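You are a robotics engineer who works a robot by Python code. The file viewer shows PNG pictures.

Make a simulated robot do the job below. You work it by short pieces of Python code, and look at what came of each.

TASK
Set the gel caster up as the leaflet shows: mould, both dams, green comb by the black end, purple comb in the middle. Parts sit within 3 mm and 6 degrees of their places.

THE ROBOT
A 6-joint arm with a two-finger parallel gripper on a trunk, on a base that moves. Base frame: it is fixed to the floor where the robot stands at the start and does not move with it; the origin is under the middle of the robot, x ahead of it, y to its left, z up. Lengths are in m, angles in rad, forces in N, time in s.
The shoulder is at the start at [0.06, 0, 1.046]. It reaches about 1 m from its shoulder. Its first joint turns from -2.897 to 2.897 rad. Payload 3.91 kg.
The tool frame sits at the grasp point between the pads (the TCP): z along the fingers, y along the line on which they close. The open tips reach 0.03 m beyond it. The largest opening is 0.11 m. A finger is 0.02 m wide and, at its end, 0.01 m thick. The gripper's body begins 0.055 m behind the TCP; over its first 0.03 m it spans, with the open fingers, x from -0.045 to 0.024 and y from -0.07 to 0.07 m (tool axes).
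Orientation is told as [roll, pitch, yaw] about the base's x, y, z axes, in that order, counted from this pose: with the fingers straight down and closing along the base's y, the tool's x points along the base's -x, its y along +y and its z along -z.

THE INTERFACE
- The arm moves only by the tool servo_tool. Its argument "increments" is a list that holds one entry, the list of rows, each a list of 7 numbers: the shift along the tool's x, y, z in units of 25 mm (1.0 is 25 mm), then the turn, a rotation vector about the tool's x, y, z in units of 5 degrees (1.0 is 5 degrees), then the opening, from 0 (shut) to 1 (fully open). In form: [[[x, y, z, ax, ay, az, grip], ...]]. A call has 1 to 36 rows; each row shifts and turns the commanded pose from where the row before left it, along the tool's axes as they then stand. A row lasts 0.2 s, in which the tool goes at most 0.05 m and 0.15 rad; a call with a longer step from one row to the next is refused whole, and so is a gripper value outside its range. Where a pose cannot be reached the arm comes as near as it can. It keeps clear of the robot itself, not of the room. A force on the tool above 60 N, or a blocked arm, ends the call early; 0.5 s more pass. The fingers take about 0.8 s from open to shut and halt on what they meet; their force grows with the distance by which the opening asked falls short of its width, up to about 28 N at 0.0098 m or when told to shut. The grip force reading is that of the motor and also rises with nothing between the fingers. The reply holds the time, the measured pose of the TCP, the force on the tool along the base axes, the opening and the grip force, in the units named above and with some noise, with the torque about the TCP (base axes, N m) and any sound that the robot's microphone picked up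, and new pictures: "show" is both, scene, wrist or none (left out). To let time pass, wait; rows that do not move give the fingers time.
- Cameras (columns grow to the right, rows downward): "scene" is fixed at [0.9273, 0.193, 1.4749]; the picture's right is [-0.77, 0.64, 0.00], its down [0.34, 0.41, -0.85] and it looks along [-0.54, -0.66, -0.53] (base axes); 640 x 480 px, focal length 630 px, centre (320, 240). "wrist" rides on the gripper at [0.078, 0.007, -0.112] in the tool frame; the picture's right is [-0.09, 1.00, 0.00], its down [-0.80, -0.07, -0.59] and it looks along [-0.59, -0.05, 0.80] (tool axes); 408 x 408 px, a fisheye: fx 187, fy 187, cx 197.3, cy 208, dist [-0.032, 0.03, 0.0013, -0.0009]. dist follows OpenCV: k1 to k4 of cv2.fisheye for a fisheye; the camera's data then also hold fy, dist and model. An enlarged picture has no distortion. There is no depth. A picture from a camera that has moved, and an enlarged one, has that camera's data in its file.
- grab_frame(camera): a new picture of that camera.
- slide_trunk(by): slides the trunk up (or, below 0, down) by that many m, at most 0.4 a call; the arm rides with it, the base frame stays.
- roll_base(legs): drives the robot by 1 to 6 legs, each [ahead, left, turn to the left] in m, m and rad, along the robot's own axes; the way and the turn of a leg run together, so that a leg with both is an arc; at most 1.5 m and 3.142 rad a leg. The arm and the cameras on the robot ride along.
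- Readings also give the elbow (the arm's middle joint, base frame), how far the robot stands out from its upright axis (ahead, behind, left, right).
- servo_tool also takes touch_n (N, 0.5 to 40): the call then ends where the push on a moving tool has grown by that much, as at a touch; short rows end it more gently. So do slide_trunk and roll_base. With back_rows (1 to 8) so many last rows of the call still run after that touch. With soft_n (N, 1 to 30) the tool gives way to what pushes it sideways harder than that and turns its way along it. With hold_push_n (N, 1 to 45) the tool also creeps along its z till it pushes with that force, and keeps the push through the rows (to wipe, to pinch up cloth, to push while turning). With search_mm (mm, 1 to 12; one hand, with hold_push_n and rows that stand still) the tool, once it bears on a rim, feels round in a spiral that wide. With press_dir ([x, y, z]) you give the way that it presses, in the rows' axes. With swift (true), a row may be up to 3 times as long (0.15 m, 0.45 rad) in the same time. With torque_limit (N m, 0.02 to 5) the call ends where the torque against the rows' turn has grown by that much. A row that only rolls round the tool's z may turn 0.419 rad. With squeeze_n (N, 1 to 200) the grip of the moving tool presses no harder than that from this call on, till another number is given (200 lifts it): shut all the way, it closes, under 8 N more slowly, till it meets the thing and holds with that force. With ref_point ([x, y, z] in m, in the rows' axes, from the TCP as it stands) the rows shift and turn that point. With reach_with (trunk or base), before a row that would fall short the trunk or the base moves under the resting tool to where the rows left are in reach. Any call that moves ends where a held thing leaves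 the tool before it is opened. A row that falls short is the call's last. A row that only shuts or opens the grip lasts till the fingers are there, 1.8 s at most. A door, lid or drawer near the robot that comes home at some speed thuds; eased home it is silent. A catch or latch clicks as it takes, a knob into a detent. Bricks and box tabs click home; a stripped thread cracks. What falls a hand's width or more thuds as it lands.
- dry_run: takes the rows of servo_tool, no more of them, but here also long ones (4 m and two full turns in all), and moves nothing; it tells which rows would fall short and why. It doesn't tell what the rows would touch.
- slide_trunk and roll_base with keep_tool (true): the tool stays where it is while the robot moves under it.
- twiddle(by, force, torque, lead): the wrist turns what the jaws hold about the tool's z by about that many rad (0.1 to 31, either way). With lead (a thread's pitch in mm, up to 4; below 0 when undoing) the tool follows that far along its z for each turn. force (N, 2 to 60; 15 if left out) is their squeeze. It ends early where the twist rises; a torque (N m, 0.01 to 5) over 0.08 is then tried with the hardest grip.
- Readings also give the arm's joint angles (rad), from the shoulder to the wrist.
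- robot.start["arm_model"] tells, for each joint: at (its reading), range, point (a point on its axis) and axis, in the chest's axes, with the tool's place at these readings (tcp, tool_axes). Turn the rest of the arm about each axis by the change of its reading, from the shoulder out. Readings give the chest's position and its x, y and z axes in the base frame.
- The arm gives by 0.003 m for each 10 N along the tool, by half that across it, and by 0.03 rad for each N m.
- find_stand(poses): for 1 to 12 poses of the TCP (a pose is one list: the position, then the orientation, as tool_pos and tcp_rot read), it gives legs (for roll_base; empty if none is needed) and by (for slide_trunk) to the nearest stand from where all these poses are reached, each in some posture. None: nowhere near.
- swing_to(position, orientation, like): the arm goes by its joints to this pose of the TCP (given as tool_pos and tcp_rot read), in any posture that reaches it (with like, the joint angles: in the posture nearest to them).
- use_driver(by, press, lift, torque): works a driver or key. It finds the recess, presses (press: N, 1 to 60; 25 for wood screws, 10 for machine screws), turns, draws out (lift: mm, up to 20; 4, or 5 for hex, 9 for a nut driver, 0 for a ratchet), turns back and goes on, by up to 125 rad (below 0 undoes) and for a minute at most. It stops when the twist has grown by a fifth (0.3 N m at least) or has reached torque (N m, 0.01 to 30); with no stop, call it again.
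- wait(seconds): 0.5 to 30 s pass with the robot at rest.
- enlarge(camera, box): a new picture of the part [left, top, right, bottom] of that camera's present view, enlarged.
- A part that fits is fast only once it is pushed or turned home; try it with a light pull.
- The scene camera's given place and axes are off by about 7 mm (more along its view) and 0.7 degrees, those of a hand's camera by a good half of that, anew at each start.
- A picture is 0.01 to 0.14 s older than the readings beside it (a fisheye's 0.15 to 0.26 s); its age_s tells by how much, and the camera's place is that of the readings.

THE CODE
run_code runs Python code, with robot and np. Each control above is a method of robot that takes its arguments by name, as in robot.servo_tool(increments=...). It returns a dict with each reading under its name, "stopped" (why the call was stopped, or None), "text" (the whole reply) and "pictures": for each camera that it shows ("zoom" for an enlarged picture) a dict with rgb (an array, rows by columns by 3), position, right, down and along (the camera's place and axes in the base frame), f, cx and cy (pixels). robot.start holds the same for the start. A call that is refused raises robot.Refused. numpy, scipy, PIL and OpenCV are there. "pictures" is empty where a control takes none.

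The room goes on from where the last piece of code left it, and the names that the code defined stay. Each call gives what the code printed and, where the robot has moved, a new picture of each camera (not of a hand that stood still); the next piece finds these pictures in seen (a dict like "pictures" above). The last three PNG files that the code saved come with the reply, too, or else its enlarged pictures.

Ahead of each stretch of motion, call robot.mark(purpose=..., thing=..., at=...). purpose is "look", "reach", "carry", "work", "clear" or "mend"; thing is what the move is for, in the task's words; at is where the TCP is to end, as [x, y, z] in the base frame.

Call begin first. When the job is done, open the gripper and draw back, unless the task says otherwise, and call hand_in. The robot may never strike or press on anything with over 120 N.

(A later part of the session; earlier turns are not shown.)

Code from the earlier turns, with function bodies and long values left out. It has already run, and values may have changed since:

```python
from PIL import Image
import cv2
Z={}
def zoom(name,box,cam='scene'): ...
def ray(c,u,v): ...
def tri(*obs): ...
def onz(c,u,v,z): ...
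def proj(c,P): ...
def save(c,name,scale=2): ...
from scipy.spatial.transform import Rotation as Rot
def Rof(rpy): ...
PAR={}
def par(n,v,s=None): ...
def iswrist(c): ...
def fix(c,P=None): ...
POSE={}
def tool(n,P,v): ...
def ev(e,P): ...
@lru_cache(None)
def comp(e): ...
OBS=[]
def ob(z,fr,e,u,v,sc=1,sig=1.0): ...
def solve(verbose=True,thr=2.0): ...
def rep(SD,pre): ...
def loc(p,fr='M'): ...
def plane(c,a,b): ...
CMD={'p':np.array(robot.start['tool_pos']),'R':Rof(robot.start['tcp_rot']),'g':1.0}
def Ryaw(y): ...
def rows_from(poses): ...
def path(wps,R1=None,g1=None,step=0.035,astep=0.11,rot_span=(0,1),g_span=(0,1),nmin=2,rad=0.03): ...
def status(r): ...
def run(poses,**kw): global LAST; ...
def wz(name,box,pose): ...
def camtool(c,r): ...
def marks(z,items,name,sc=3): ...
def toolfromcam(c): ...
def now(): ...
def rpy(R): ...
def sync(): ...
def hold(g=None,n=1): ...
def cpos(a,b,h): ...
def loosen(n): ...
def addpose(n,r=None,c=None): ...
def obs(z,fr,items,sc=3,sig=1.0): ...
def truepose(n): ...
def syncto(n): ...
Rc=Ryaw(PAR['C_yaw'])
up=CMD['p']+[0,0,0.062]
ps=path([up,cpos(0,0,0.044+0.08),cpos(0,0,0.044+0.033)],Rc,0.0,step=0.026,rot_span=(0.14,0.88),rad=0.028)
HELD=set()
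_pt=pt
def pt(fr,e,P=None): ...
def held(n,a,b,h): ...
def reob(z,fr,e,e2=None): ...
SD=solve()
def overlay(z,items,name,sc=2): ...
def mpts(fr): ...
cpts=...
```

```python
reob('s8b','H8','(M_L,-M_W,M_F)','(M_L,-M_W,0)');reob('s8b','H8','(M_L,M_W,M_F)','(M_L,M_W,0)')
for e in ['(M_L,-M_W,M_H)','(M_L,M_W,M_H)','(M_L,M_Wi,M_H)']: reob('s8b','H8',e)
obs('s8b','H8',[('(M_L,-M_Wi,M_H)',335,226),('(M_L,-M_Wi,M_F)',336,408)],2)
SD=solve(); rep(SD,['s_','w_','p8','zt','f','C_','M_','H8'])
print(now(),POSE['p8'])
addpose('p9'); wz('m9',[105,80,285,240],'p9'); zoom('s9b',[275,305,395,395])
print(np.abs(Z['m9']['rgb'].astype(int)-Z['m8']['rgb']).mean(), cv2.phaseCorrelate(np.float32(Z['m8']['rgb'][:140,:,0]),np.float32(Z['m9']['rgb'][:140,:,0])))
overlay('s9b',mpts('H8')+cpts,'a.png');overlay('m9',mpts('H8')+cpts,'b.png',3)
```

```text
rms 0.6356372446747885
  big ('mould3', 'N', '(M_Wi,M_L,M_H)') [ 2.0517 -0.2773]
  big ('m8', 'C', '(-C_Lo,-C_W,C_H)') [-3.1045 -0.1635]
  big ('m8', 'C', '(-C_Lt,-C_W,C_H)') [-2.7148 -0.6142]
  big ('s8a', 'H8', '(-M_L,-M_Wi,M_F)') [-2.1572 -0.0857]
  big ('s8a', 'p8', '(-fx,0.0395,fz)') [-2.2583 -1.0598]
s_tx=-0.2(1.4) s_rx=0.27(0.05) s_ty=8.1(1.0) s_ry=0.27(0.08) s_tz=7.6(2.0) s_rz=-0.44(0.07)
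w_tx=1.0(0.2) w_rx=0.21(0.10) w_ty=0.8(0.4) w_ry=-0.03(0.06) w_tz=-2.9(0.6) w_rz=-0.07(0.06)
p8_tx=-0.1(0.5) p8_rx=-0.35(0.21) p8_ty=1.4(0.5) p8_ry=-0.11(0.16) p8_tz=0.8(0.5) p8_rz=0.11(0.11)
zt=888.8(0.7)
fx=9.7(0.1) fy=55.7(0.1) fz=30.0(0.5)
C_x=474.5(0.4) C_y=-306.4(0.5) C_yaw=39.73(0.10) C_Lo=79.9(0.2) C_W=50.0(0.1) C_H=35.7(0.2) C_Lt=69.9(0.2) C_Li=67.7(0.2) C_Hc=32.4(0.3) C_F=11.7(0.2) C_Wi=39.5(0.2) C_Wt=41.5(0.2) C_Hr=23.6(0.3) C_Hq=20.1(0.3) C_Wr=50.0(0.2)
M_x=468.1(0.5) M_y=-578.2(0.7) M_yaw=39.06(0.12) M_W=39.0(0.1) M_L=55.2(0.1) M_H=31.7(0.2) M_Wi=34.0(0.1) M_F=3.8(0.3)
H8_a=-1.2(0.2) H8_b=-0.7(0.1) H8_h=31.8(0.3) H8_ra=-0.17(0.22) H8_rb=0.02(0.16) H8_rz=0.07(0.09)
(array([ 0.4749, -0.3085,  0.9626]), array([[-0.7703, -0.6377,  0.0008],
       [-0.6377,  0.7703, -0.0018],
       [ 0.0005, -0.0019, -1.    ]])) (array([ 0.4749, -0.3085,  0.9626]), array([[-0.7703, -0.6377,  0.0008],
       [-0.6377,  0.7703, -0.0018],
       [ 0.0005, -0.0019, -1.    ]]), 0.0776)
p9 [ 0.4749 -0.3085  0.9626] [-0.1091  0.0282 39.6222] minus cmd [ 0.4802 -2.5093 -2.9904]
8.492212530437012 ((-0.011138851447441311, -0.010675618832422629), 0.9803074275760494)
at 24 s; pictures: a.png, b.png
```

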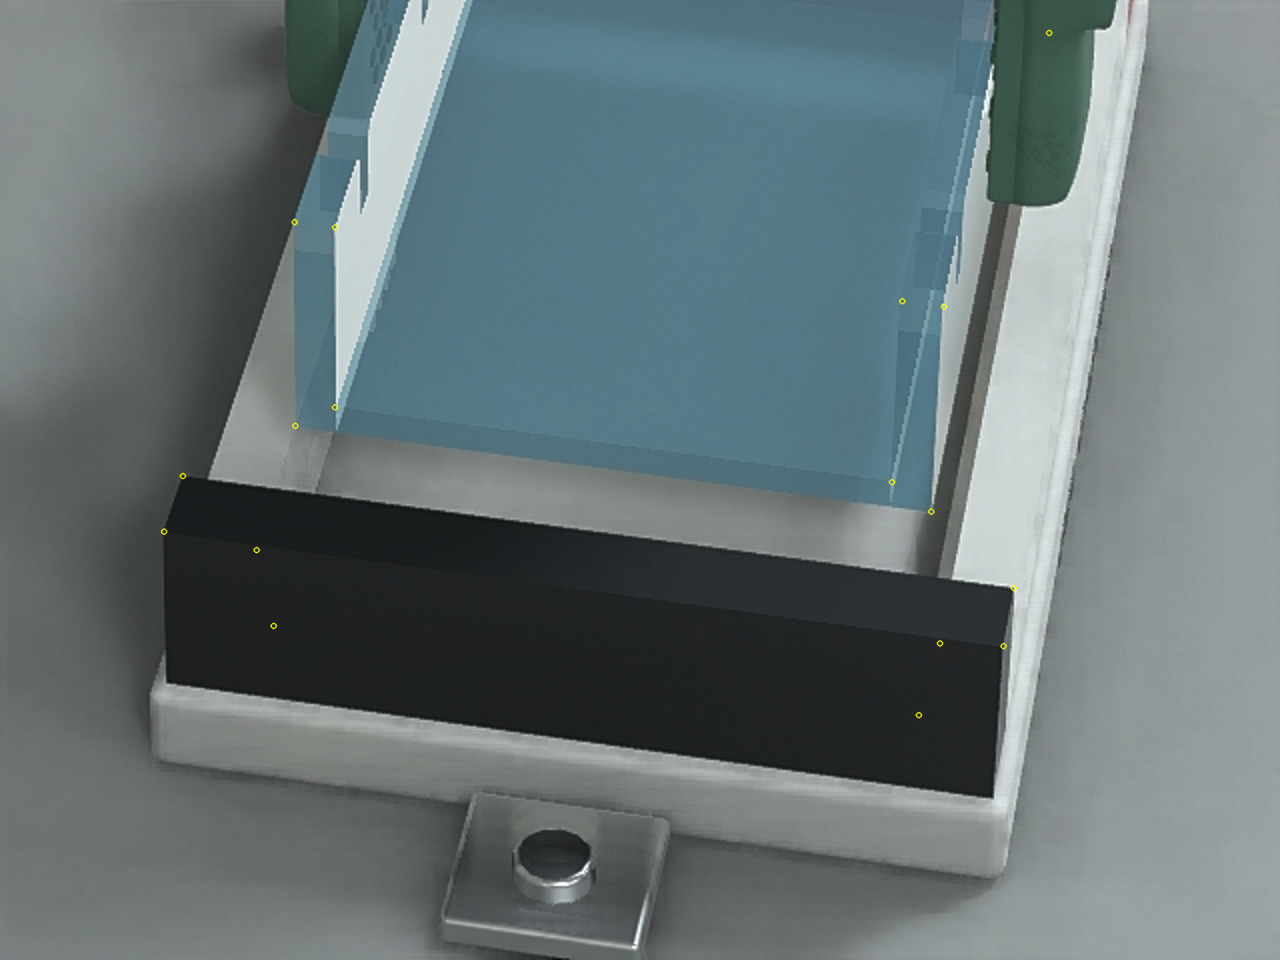

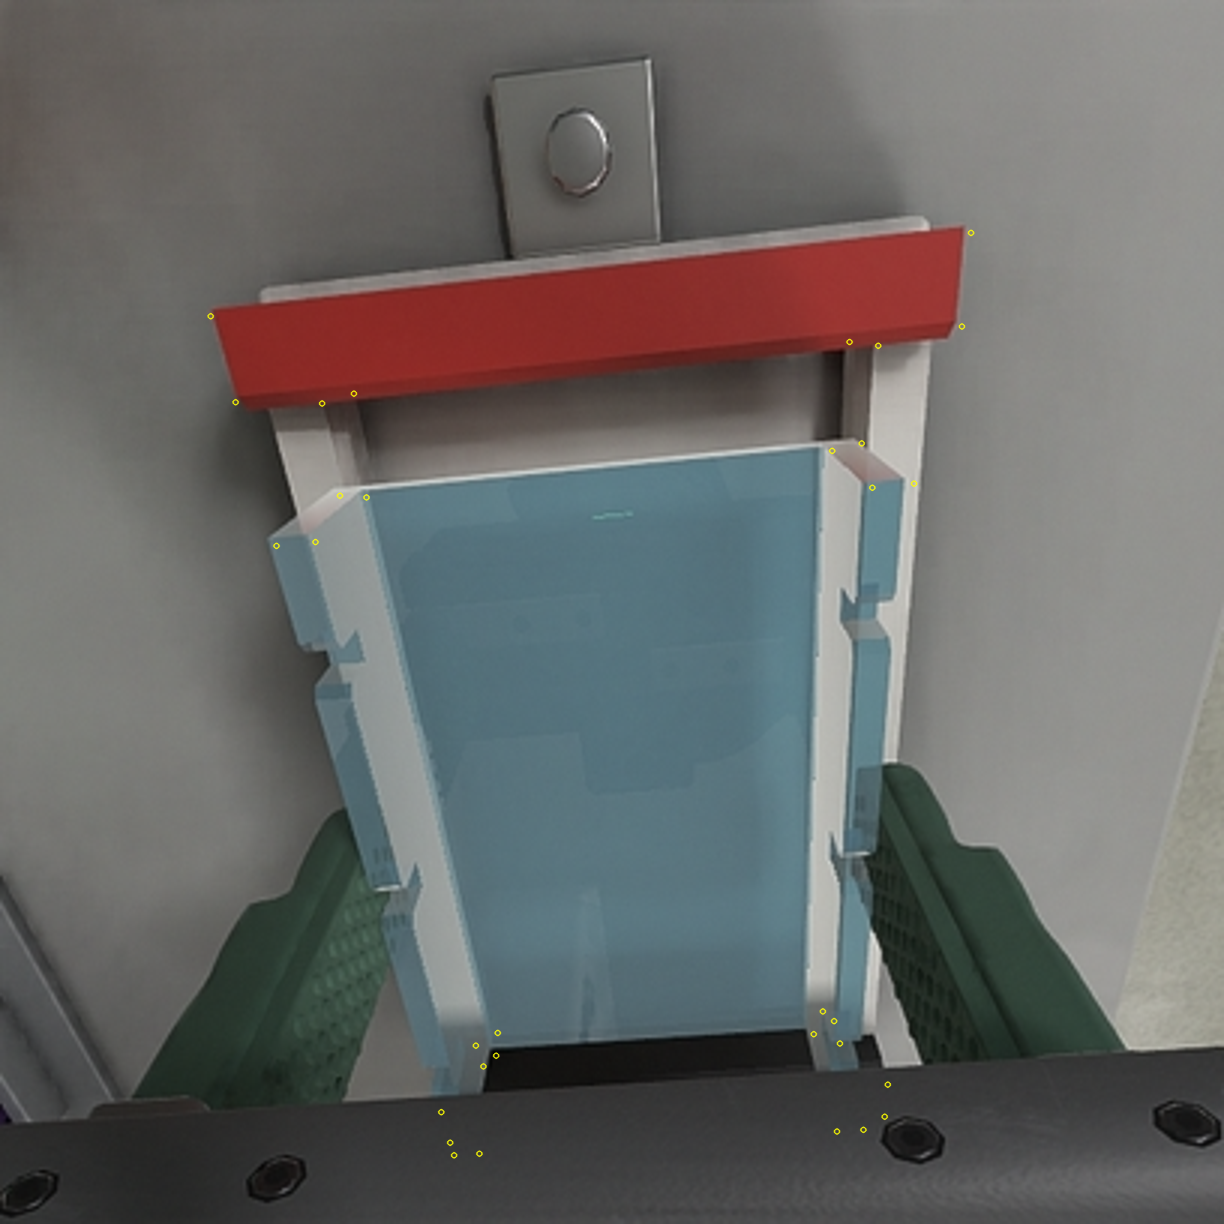

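```python
def cvec(a,b,h): 
    y=PAR['C_yaw']; return np.array([a*np.cos(y)-b*np.sin(y),a*np.sin(y)+b*np.cos(y),h])
p=CMD['p']+cvec(0.0012,0.0007,-0.005)
r=run(path([p,p+[0,0,-0.0125]],step=0.004,rad=0.002),touch_n=6)
addpose('p10'); wz('m10',[105,70,285,230],'p10'); zoom('s10a',[283,272,403,362]); zoom('s10b',[275,305,395,395])
held('H10',0,0,0.0145)
marks('m10',[('C','(-C_Lo,-C_W,C_H)'),('C','(-C_Lo,C_W,C_H)'),('H10','(-M_L,-M_W,M_H)'),('H10','(-M_L,M_W,M_H)')],'a.png')
overlay('s10a',mpts('H10'),'b.png')
```

```text
stopped: None | t 25.2 pos [0.4773, -0.3038, 0.9478] rot [ 0.      0.     39.5914] F [0.4, -0.1, 0.2] T [0.0, 0.01, 0.06] w 0.0776 gf 27.7
  meas-cmd mm [ 2.408   0.8966 -0.2658] deg [ 0.     -0.     -0.1567]
p10 [ 0.4769 -0.3047  0.9464] [ 0.0406 -0.1332 39.6876] minus cmd [ 2.01   -0.0148 -1.6885]
m10 C (-C_Lo,-C_W,C_H) [152.7 371.4]
m10 C (-C_Lo,C_W,C_H) [989.5 278.8]
m10 H10 (-M_L,-M_W,M_H) [278.  600.4]
m10 H10 (-M_L,M_W,M_H) [896.7 540.7]
at 25 s; pictures: scene, wrist, a.png, b.png
```

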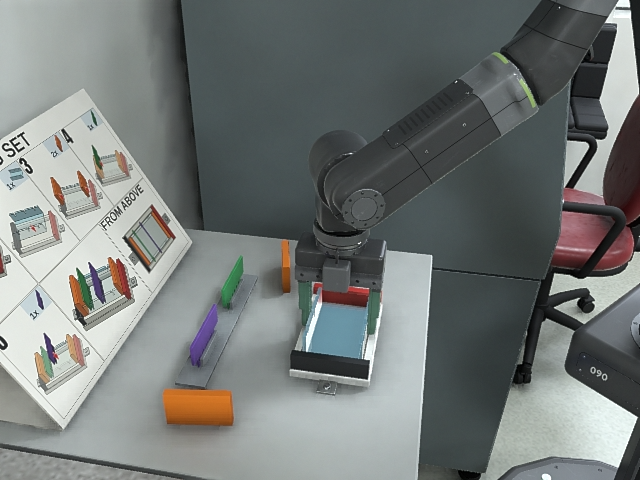

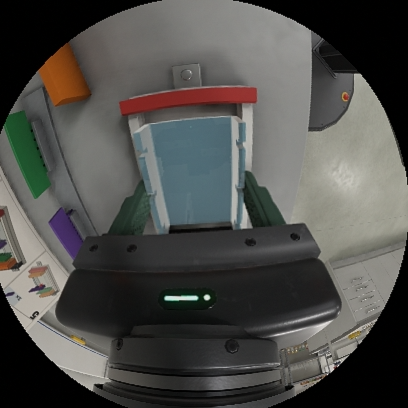

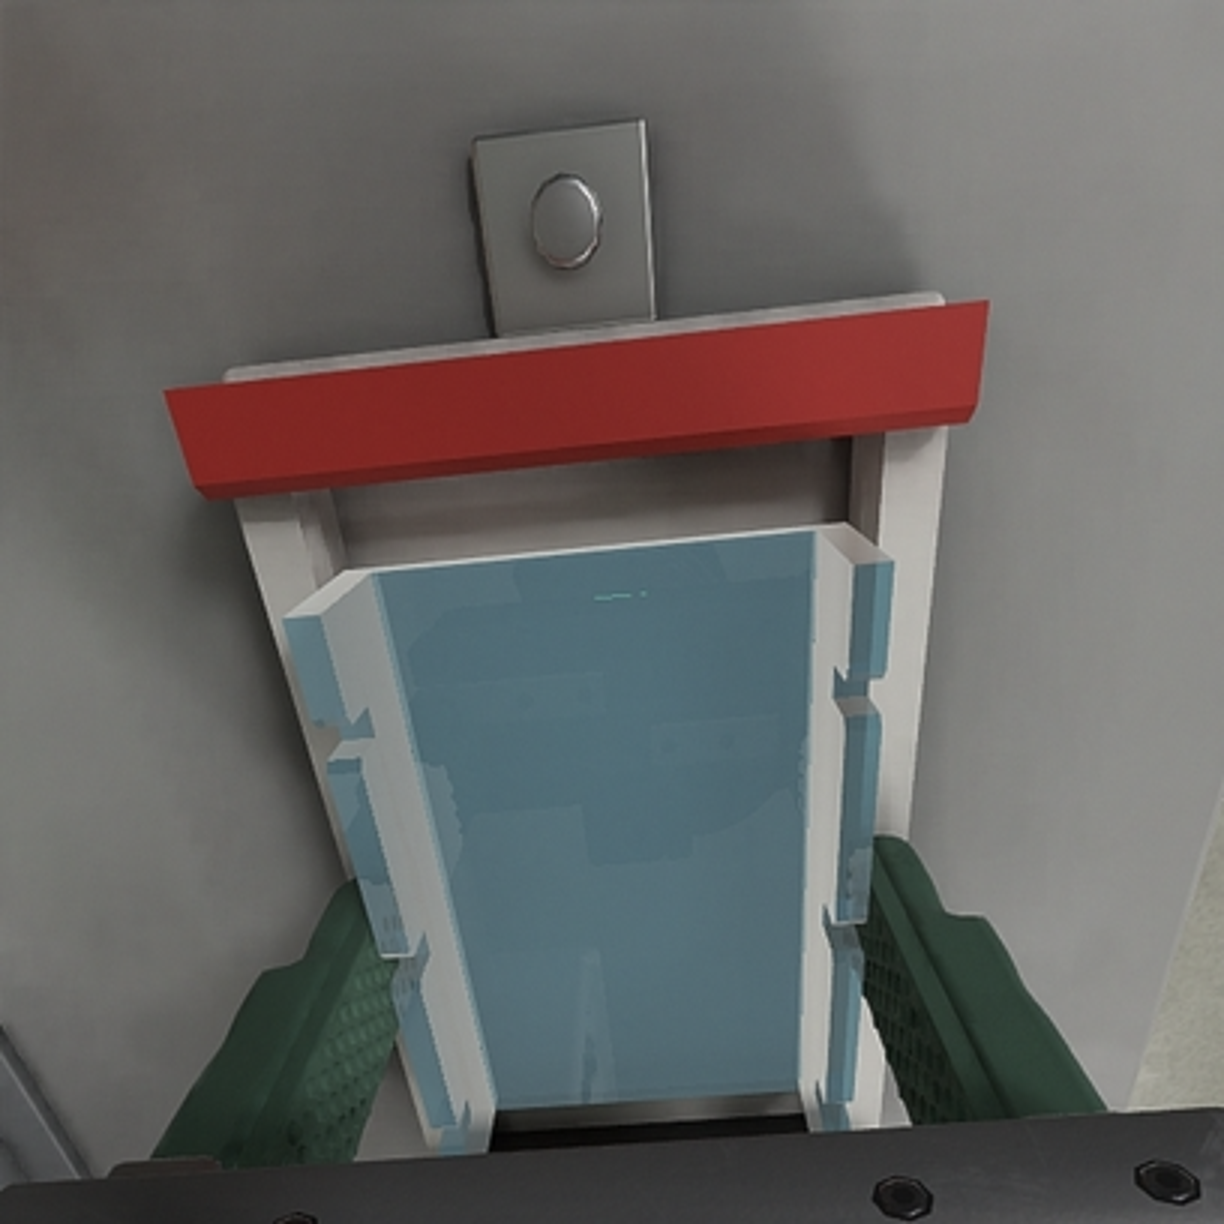

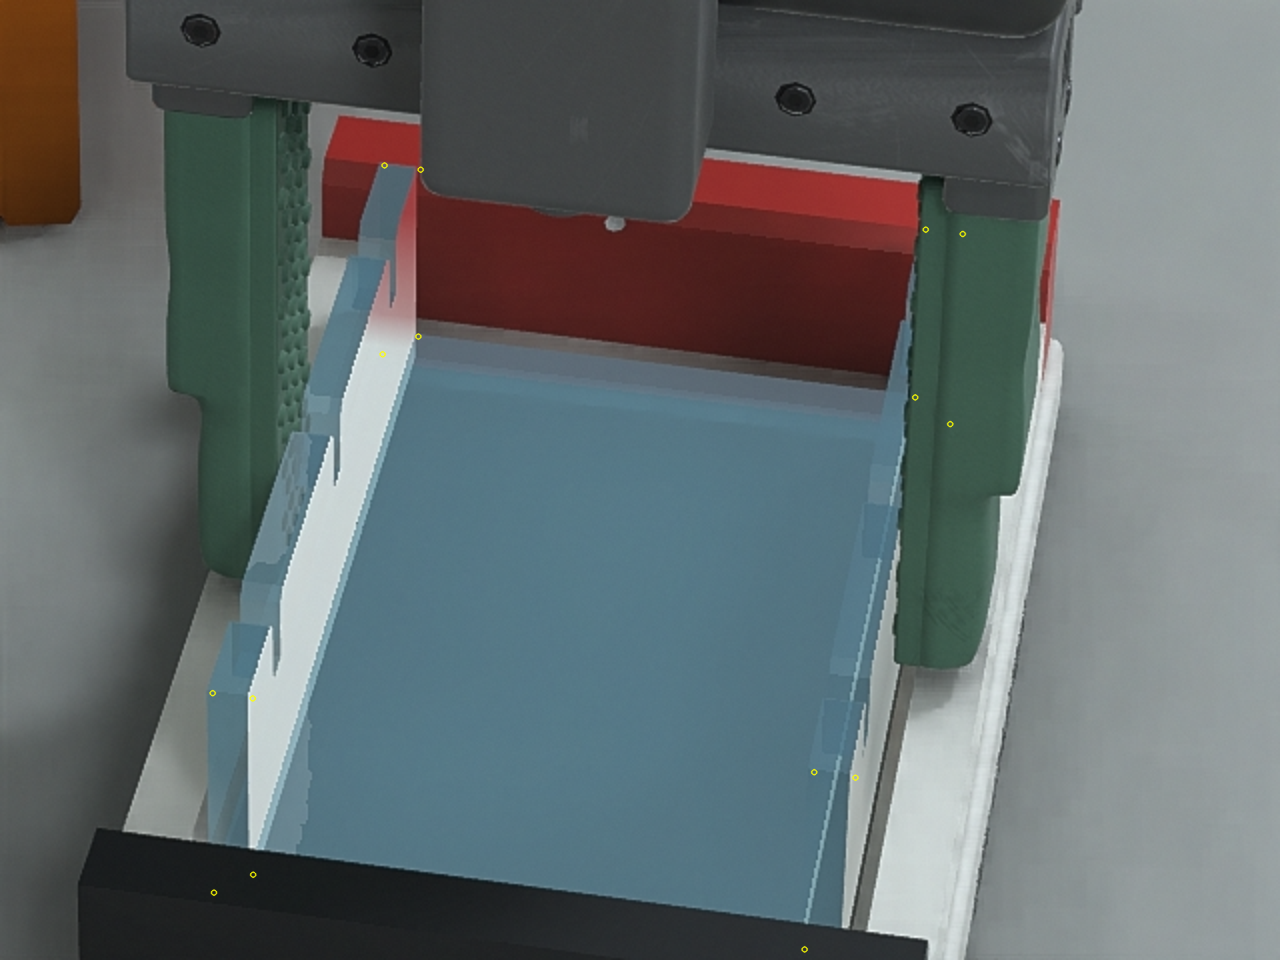

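```python
obs('m10','C',[('(-C_Lo,-C_W,C_H)',163,391),('(-C_Lo,C_W,C_H)',990,299),('(-C_Lt,-C_W,C_H)',195,485),('(-C_Lt,C_W,C_H)',978,403),('(-C_Li,-C_W,C_Hc)',207,499),('(-C_Li,C_W,C_Hc)',969,422)],3,0.7)
obs('m10','H10',[('(-M_L,-M_W,M_H)',282,619),('(-M_L,M_W,M_H)',894,560),('(-M_L,-M_W,0)',344,570),('(-M_L,M_W,0)',846,522),('(-M_L,M_Wi,M_H)',854,564),('(-M_L,-M_Wi,M_H)',320,615)],3,0.7)
obs('s10a','H10',[('(-M_L,-M_W,M_H)',381,164),('(-M_L,-M_Wi,M_H)',416,168),('(-M_L,-M_Wi,M_F)',415,336),('(M_L,-M_Wi,M_H)',248,696),('(M_L,-M_W,M_H)',207,691)],2)
obs('s10a','C',[('(-C_Lo,-C_W,C_H)',338,116),('(-C_Lo,C_W,C_H)',1060,200),('(C_Lt,-C_W,C_H)',97,828),('(C_Lt,C_W,C_H)',928,940)],2)
SD=solve(); rep(SD,['s_','w_','p8','p10','zt','f','C_','M_','H8','H10'])
```

```text
rms 0.6109970159425449
  big ('mould3', 'N', '(M_Wi,M_L,M_H)') [ 2.0432 -0.3154]
  big ('m8', 'C', '(-C_Lo,-C_W,C_H)') [-3.1189 -0.2109]
  big ('m8', 'C', '(-C_Lt,-C_W,C_H)') [-2.6919 -0.5374]
  big ('s8a', 'H8', '(-M_L,-M_Wi,M_F)') [-2.1477 -0.0209]
  big ('s8a', 'p8', '(-fx,0.0395,fz)') [-2.3233 -1.0416]
s_tx=-0.1(1.3) s_rx=0.27(0.05) s_ty=8.2(1.0) s_ry=0.27(0.08) s_tz=7.3(2.0) s_rz=-0.44(0.06)
w_tx=1.0(0.2) w_rx=0.19(0.10) w_ty=0.7(0.4) w_ry=-0.01(0.06) w_tz=-2.9(0.6) w_rz=-0.06(0.06)
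p8_tx=0.1(0.4) p8_rx=-0.35(0.21) p8_ty=1.6(0.5) p8_ry=-0.11(0.16) p8_tz=0.8(0.5) p8_rz=0.11(0.10)
p10_tx=-1.1(0.4) p10_rx=-0.00(0.16) p10_ty=-1.4(0.5) p10_ry=-0.01(0.16) p10_tz=0.2(0.5) p10_rz=-0.03(0.10)
zt=888.9(0.7)
fx=9.7(0.1) fy=55.7(0.1) fz=30.0(0.5)
C_x=474.6(0.4) C_y=-306.2(0.5) C_yaw=39.72(0.09) C_Lo=79.9(0.2) C_W=50.0(0.1) C_H=35.7(0.2) C_Lt=69.8(0.2) C_Li=67.7(0.2) C_Hc=32.4(0.3) C_F=11.7(0.2) C_Wi=39.5(0.2) C_Wt=41.5(0.2) C_Hr=23.6(0.3) C_Hq=20.1(0.3) C_Wr=50.0(0.2)
M_x=468.2(0.5) M_y=-578.1(0.7) M_yaw=39.05(0.12) M_W=39.0(0.1) M_L=55.2(0.1) M_H=31.8(0.2) M_Wi=34.0(0.1) M_F=3.7(0.2)
H8_a=-1.2(0.2) H8_b=-0.7(0.1) H8_h=31.8(0.3) H8_ra=-0.17(0.22) H8_rb=0.01(0.16) H8_rz=0.07(0.09)
H10_a=0.2(0.2) H10_b=-0.6(0.2) H10_h=14.8(0.4) H10_ra=0.01(0.36) H10_rb=-0.05(0.16) H10_rz=-0.03(0.11)
at 25 s; pictures: none, as the robot has not moved
```

```python
p=CMD['p']+cvec(-0.0002,0.0004,-0.0040)
ps=path([p],step=0.0015)
r=run(ps+[ps[-1]]*2,touch_n=5); print(r['text'])
zoom('s11a',[283,272,403,362]); held('H11',0,0,PAR['C_F']); overlay('s11a',mpts('H11'),'a.png')
```

```text
stopped: None | t 26.6 pos [0.4764, -0.3058, 0.9446] rot [-0.0573 -0.1146 39.706 ] F [-1.1, -0.2, 2.1] T [-0.06, -0.06, 0.01] w 0.0776 gf 27.9
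  meas-cmd mm [ 1.9174 -1.2832  0.5342] deg [ 0.0292 -0.1248 -0.0422]
t: 26.6
tool_pos: [0.4764, -0.3058, 0.9446]
tcp_rot: [-0.001, -0.002, 0.693]
wrist_force: [-1.1, -0.2, 2.1]
mean force: [-0.11, 0.4, 1.4]
wrist_torque: [-0.06, -0.06, 0.01]
grip_width: 0.0776
grasp_force: 27.9
joint angles: [0.506, 0.724, 0.0, 1.471, 0.0, 0.941, -1.199]
elbow: [0.275, -0.1207, 1.4007]
joints allow a turn about the tool's z of: [4.189, -1.745]
trunk travel left (down, up): [-0.461, 0.079]
robot x, y, heading: [0.0016, 0.001, -0.003]
stands out: [0.565, 0.28, 0.28, 0.373]
chest position: [0.0015, -0.0008, 1.046]
chest axes: [[1.0, 0.0, -0.001], [0.0, 1.0, 0.0009], [0.001, -0.0009, 1.0]]
at 27 s; pictures: scene, wrist, a.png
```

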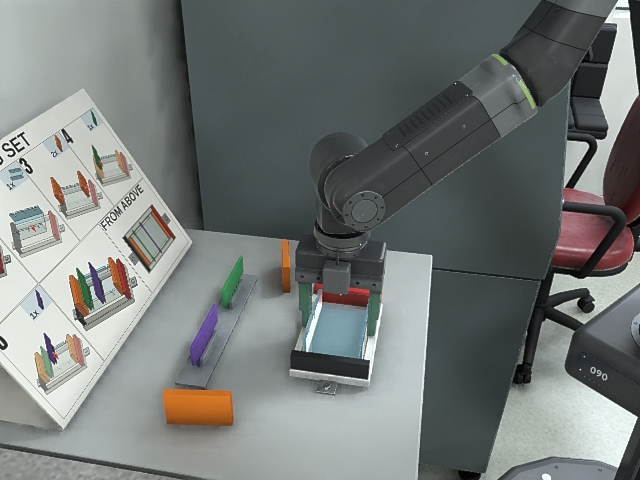

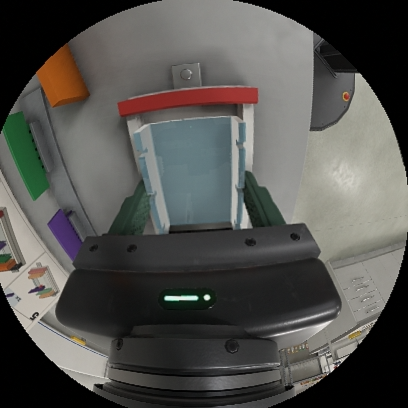

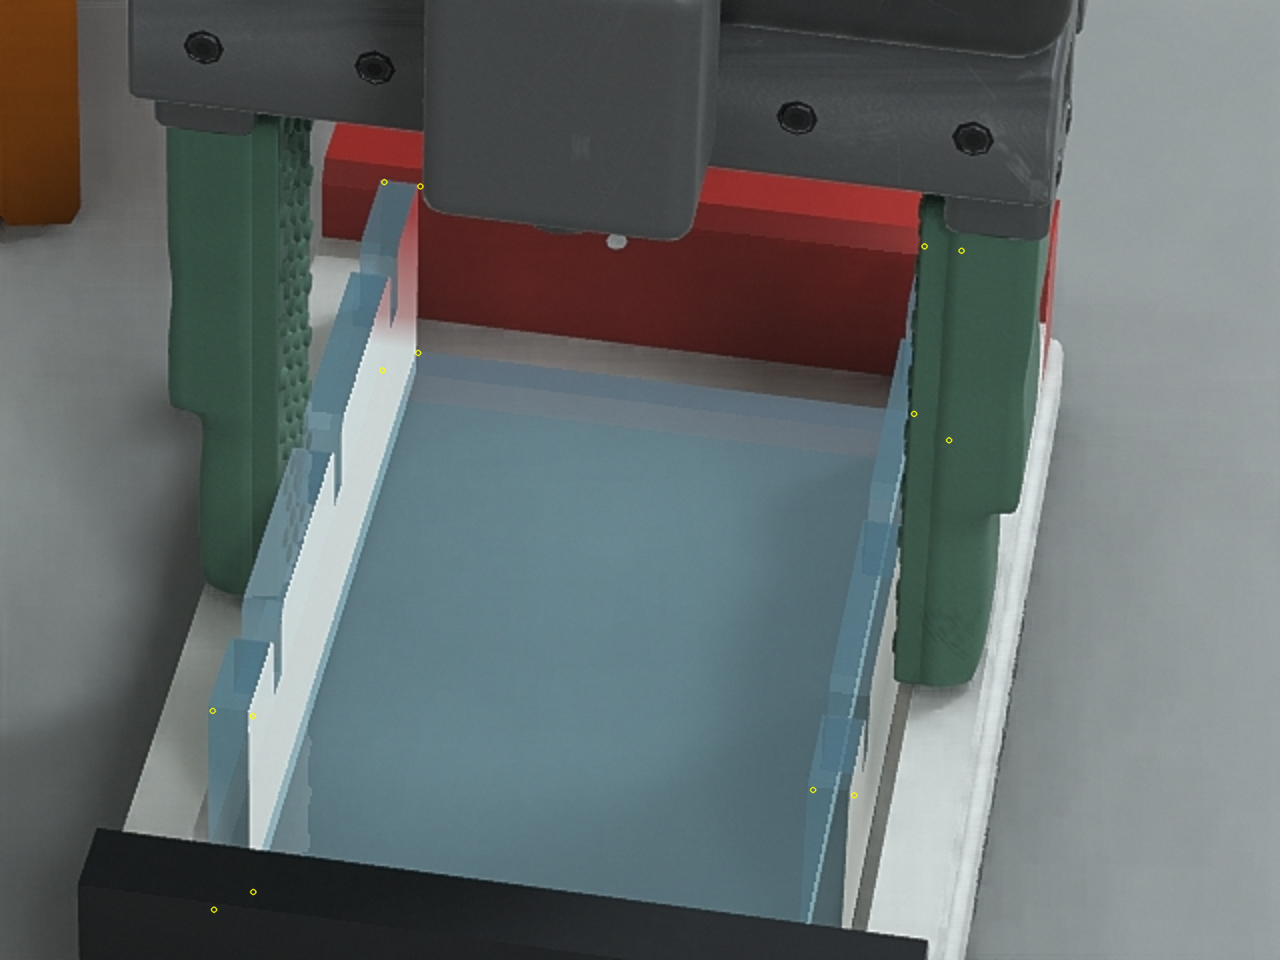

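```python
p,R=truepose('p10'); print('true-cmd',(p+cvec(-0.0002,0.0004,-0.0040)-CMD['p'])*1000)
CMD['p']=p+cvec(-0.0002,0.0004,-0.0040)
up=CMD['p']+[0,0,0.055]
robot.mark(purpose='clear',thing='mould',at=up.tolist())
r=run(hold(0.84))
assert r['grip_width']>0.086
gA=pt('A',(0,0,0.058))
robot.mark(purpose='reach',thing='dam for the red end',at=gA.tolist())
ps=path([up,gA+[0,0,0.05],gA+[0,0,0.034]],Ryaw(PAR['A_yaw']),0.33,step=0.026,rot_span=(0.2,0.9),g_span=(0.25,0.6),rad=0.022)
r=run(ps+[ps[-1]])
addpose('p12'); wz('a12',[130,95,270,225],'p12'); zoom('s12',[225,210,345,300])
marks('a12',[('A',f'({a}D_L,{b}D_T,D_H)') for a in '-+' for b in '-+'],'a.png')
marks('s12',[('p12',f'({a}fx,{b}0.0187,fz)') for a in '-+' for b in '-+'],'b.png',2)
wz('c12',[250,130,380,260],'p12'); marks('c12',cpts[::4]+mpts('H11')[1::4],'c.png')
```

```text
true-cmd [ 0.8979 -1.4212 -1.4386]
stopped: None | t 27.4 pos [0.4759, -0.3057, 0.9443] rot [ 0.0573 -0.1146 39.706 ] F [-0.4, 0.8, 2.6] T [-0.14, -0.05, 0.0] w 0.0927 gf 0.1
  meas-cmd mm [0.5196 0.238  1.6728] deg [ 0.1173 -0.0515 -0.0421]
stopped: None | t 30.0 pos [0.4404, -0.4709, 0.9823] rot [ 0.      0.2292 53.9726] F [0.2, 0.3, 0.4] T [0.02, 0.01, 0.0] w 0.0359 gf 0.1
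  meas-cmd mm [-0.8304  1.2937  1.4309] deg [-0.1856  0.1344 -0.2523]
p12 [ 0.4404 -0.4706  0.9804] [ 0.1637  0.1568 53.9946] minus cmd [-0.8149  1.6427 -0.5031]
a12 A (-D_L,-D_T,D_H) [487.  515.2]
a12 A (-D_L,+D_T,D_H) [567.5 507.5]
a12 A (+D_L,-D_T,D_H) [ 556.3 1054.8]
a12 A (+D_L,+D_T,D_H) [ 618.6 1050.2]
s12 p12 (-fx,-0.0187,fz) [526.3 423.1]
s12 p12 (-fx,+0.0187,fz) [788.6 415.8]
s12 p12 (+fx,-0.0187,fz) [526.3 351.2]
s12 p12 (+fx,+0.0187,fz) [784.1 344.1]
c12 C (-C_Lo,+C_W,C_H) [299.7 827.2]
c12 C (+C_Lo,+C_W,C_H) [  64.7 1157.7]
c12 H11 (-M_L,+M_W,M_H) [226.3 911.9]
c12 H11 (+M_L,+M_W,M_H) [  67.8 1138.8]
at 30 s; pictures: scene, wrist, a.png, b.png, c.png
```

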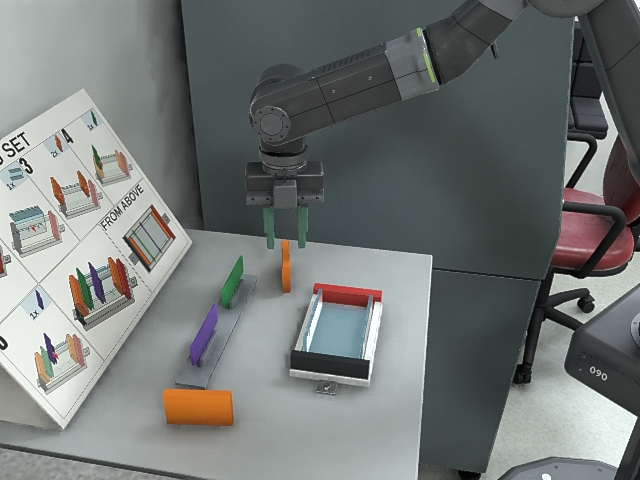

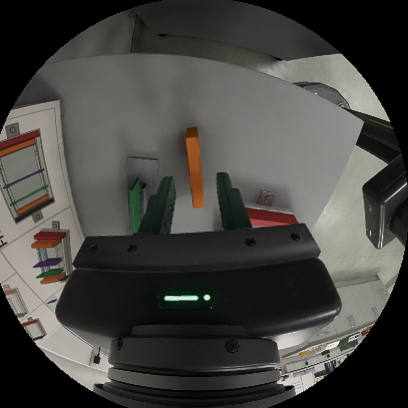

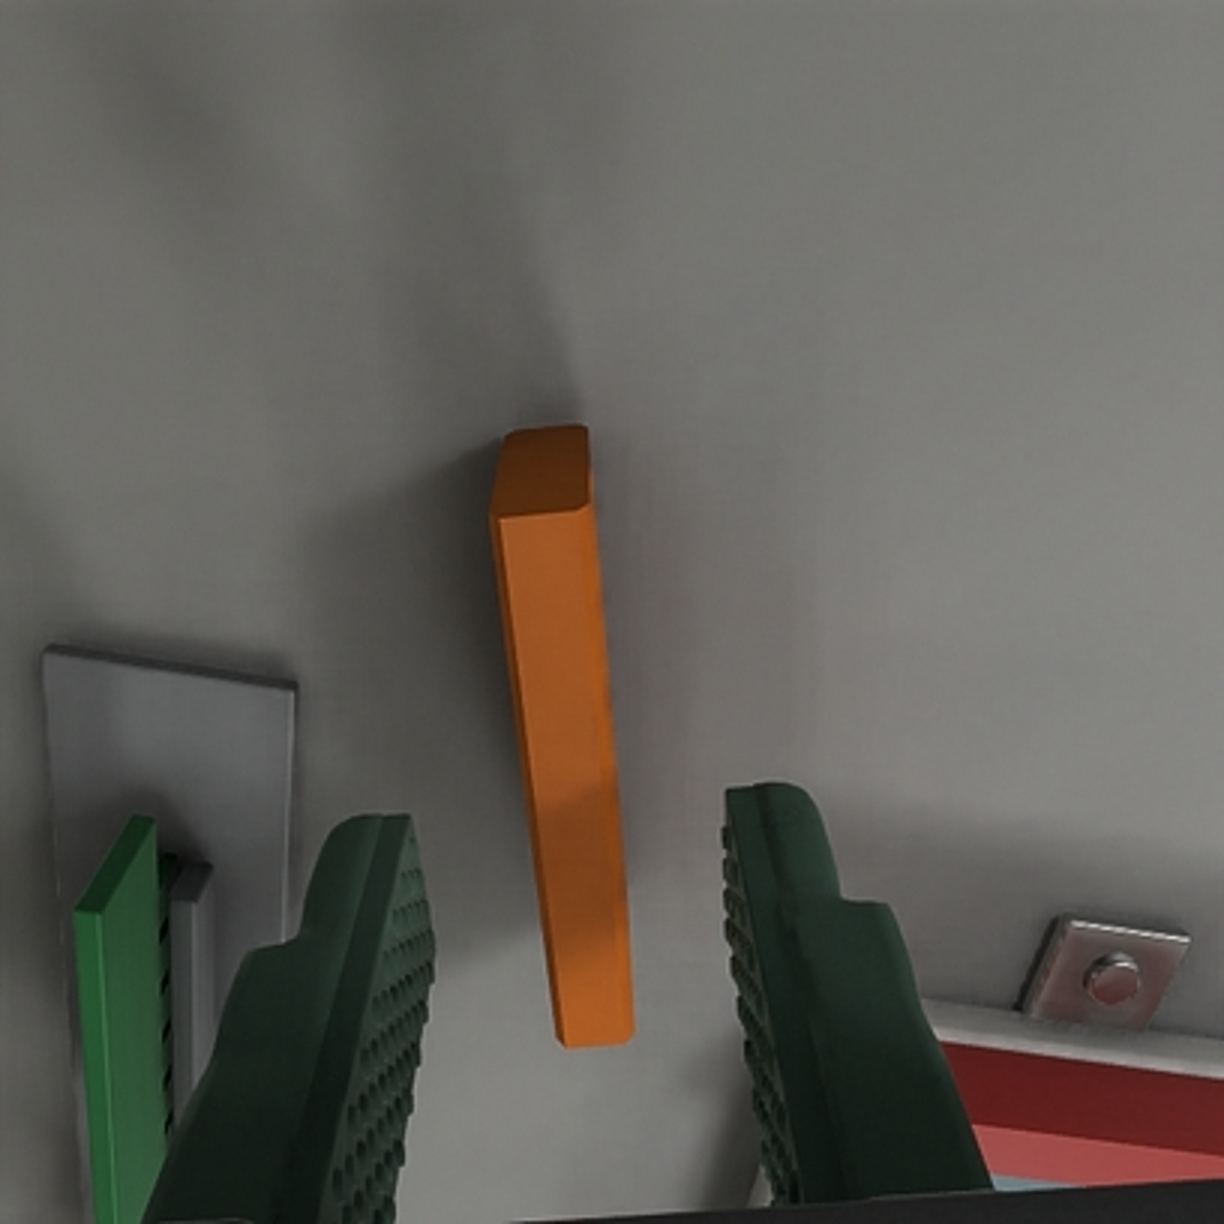

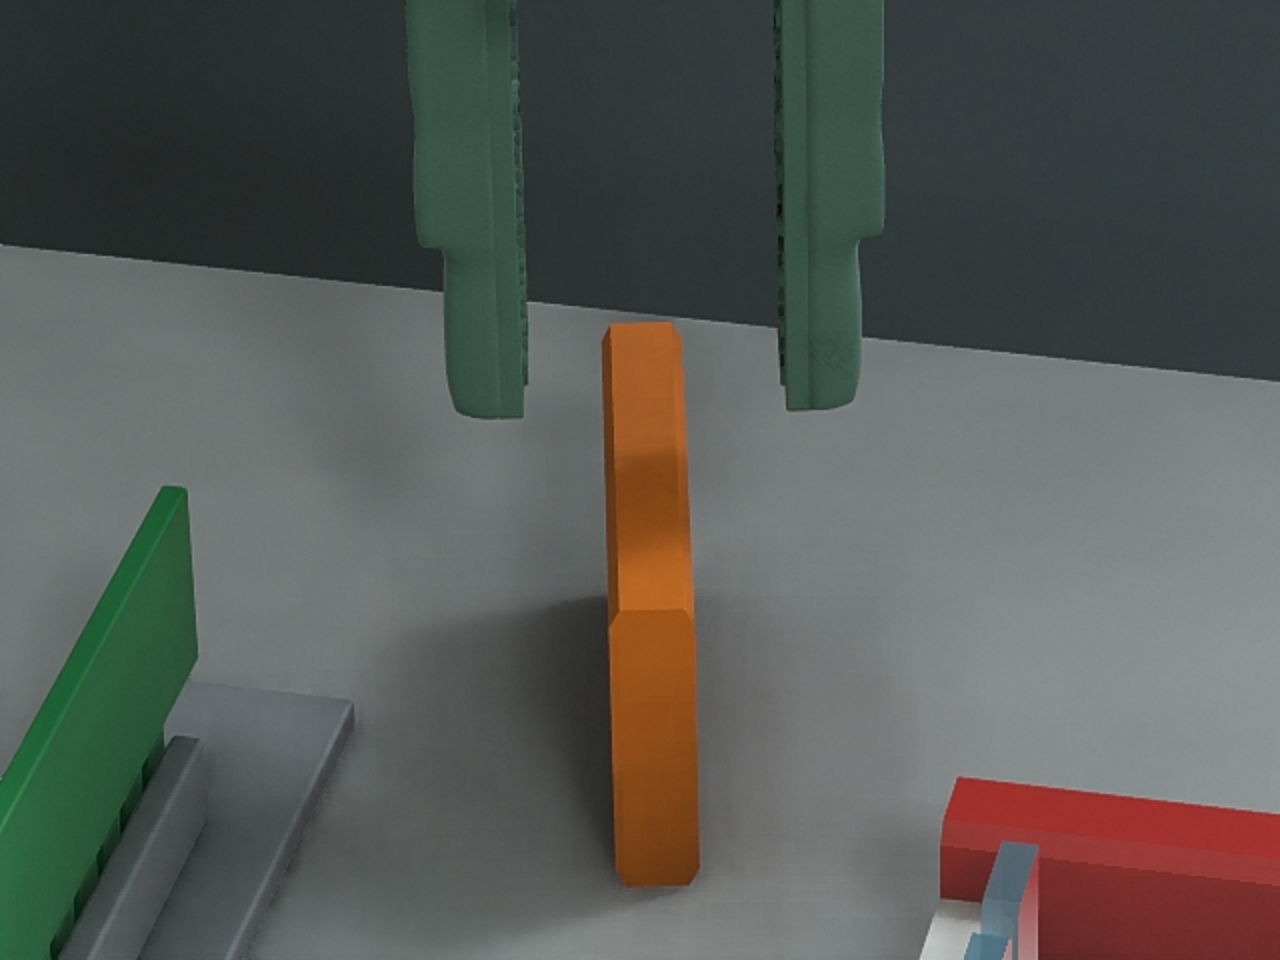

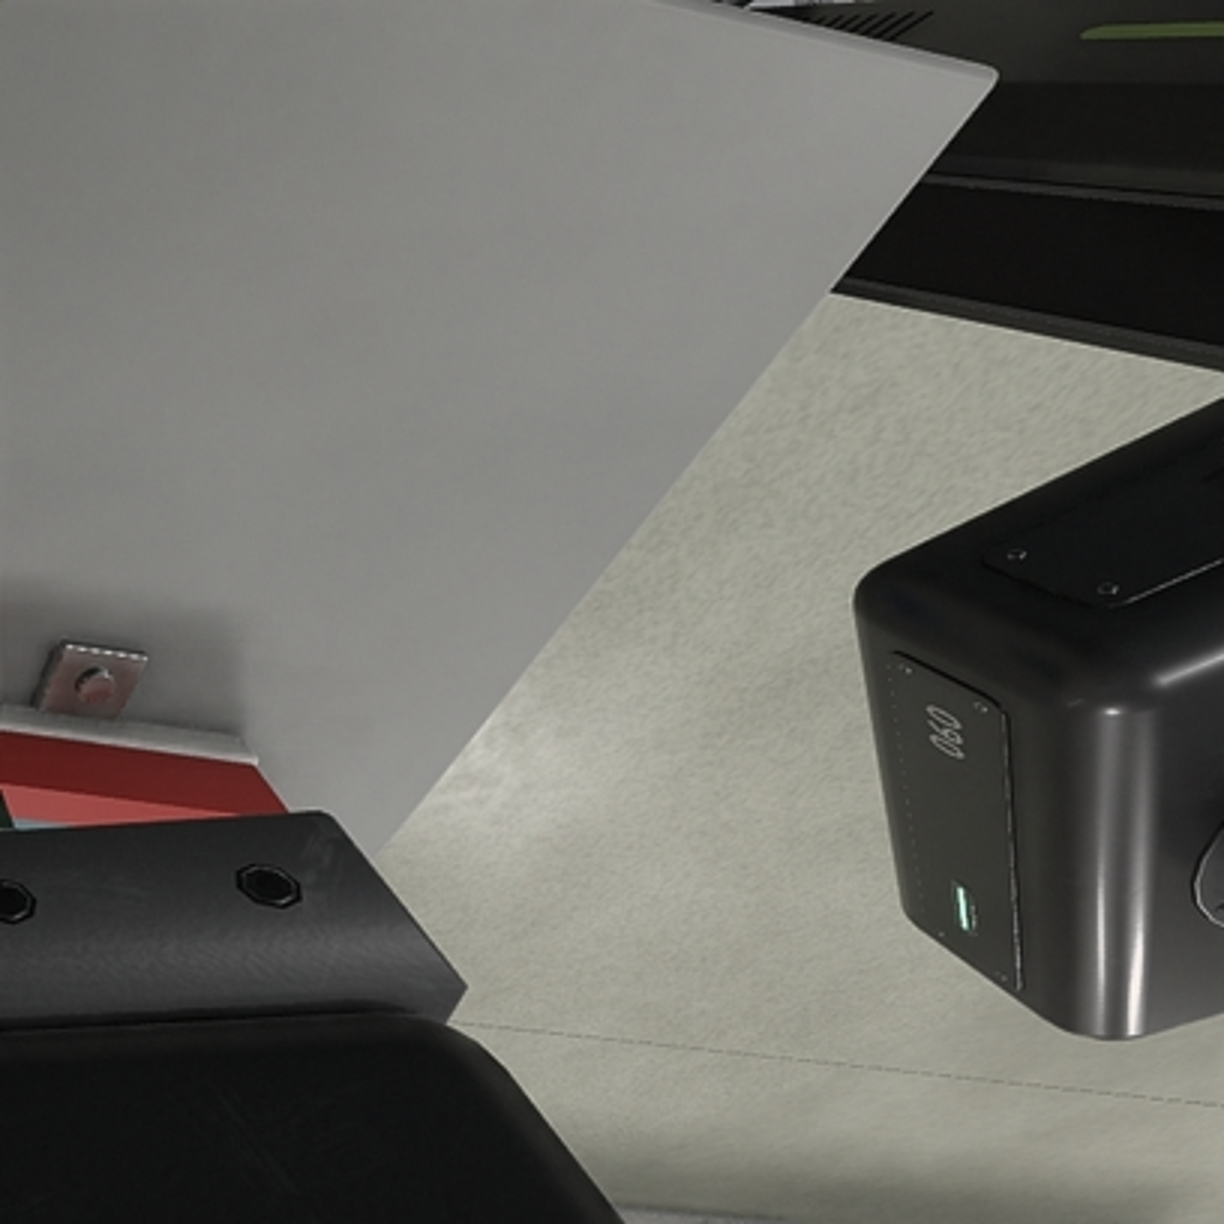

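```python
obs('a12','A',[('(-D_L,-D_T,D_H)',499,518),('(-D_L,D_T,D_H)',579,510),('(D_L,-D_T,D_H)',565,1049),('(D_L,D_T,D_H)',627,1044),('(-D_L,-D_B,0)',519,430),('(-D_L,D_B,0)',581,424)],3,0.7)
obs('a12','G',[('(-K_L,-K_T,K_H)',74,910),('(-K_L,K_T,K_H)',101,912),('(-K_L,-K_T,K_S)',133,814),('(-K_L,K_T,K_S)',156,817)],3,0.7)
par('g12',0.0187,0.0005)
obs('a12','p12',[('(fx,-g12,fz)',411,814),('(fx,g12,fz)',726,789)],3,0.7)
obs('s12','p12',[('(-fx,-g12,fz)',523,417),('(-fx,g12,fz)',787,410)],2)
def fit(pre,thr=2.5):
    SD=solve(thr=thr); rep(SD,pre); return SD
import time; t=time.time()
fit(['s_','w_','p12','g12','f','zt','A_','D_']); print(time.time()-t)
syncto('p12')
gA=pt('A',(0,0,0.058)); print((gA-CMD['p'])*1000)
assert np.linalg.norm((gA-CMD['p'])[:2])<0.004
robot.mark(purpose='reach',thing='dam for the red end',at=gA.tolist())
r=run(path([gA+[0,0,0.018],gA],Ryaw(PAR['A_yaw']),0.24,step=0.012,rad=0.008))
assert not r['stopped']
r=run(hold(0.0,3))
addpose('p13'); wz('a13',[130,95,270,225],'p13'); zoom('s13',[225,215,345,305]); save(Z['a13'],'a.png',3); save(Z['s13'],'b.png',2)
```

```text
rms 0.6477300159482219
  big ('m8', 'C', '(-C_Lo,-C_W,C_H)') [-2.842  -0.2069]
  big ('s12', 'p12', '(-fx,-g12,fz)') [-2.4512 -1.3443]
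  big ('s12', 'p12', '(-fx,g12,fz)') [-2.5597 -0.7496]
s_tx=-0.4(1.3) s_rx=0.30(0.05) s_ty=8.5(1.0) s_ry=0.28(0.08) s_tz=8.0(1.9) s_rz=-0.47(0.06)
w_tx=0.9(0.2) w_rx=0.20(0.09) w_ty=0.8(0.4) w_ry=0.00(0.06) w_tz=-3.2(0.6) w_rz=-0.06(0.06)
p12_tx=0.5(0.5) p12_rx=-0.29(0.18) p12_ty=-0.7(0.5) p12_ry=-0.23(0.17) p12_tz=1.5(0.5) p12_rz=0.01(0.13)
g12=18.8(0.2)
fx=9.7(0.1) fy=55.8(0.1) fz=30.0(0.5)
zt=889.1(0.7)
A_x=441.2(0.4) A_y=-472.1(0.5) A_yaw=54.22(0.14)
D_L=38.4(0.1) D_T=4.6(0.1) D_H=47.6(0.2) D_B=4.6(0.1)
4.92977499961853
true [ 0.4409 -0.4712  0.9818] [-0.1923  0.2598 53.9991]
[  0.2746  -0.8538 -34.6894]
stopped: None | t 31.2 pos [0.4418, -0.4731, 0.9454] rot [ 0.2865  0.2292 54.3164] F [0.0, -0.8, 0.9] T [0.0, -0.01, 0.03] w 0.0279 gf 0.0
  meas-cmd mm [ 0.6197 -1.0235 -1.7476] deg [-0.0188  0.3664  0.0915]
stopped: None | t 32.3 pos [0.4415, -0.4732, 0.9455] rot [ 0.2292 -0.2865 54.3737] F [0.7, -0.2, 0.8] T [-0.04, 0.02, -0.01] w 0.0111 gf 28.0
  meas-cmd mm [ 0.3197 -1.1235 -1.6476] deg [0.3664 0.0189 0.15  ]
p13 [ 0.4419 -0.4724  0.9468] [ 0.3728 -0.4084 54.2684] minus cmd [ 0.7644 -0.2968 -0.3312]
at 32 s; pictures: scene, wrist, a.png, b.png
```

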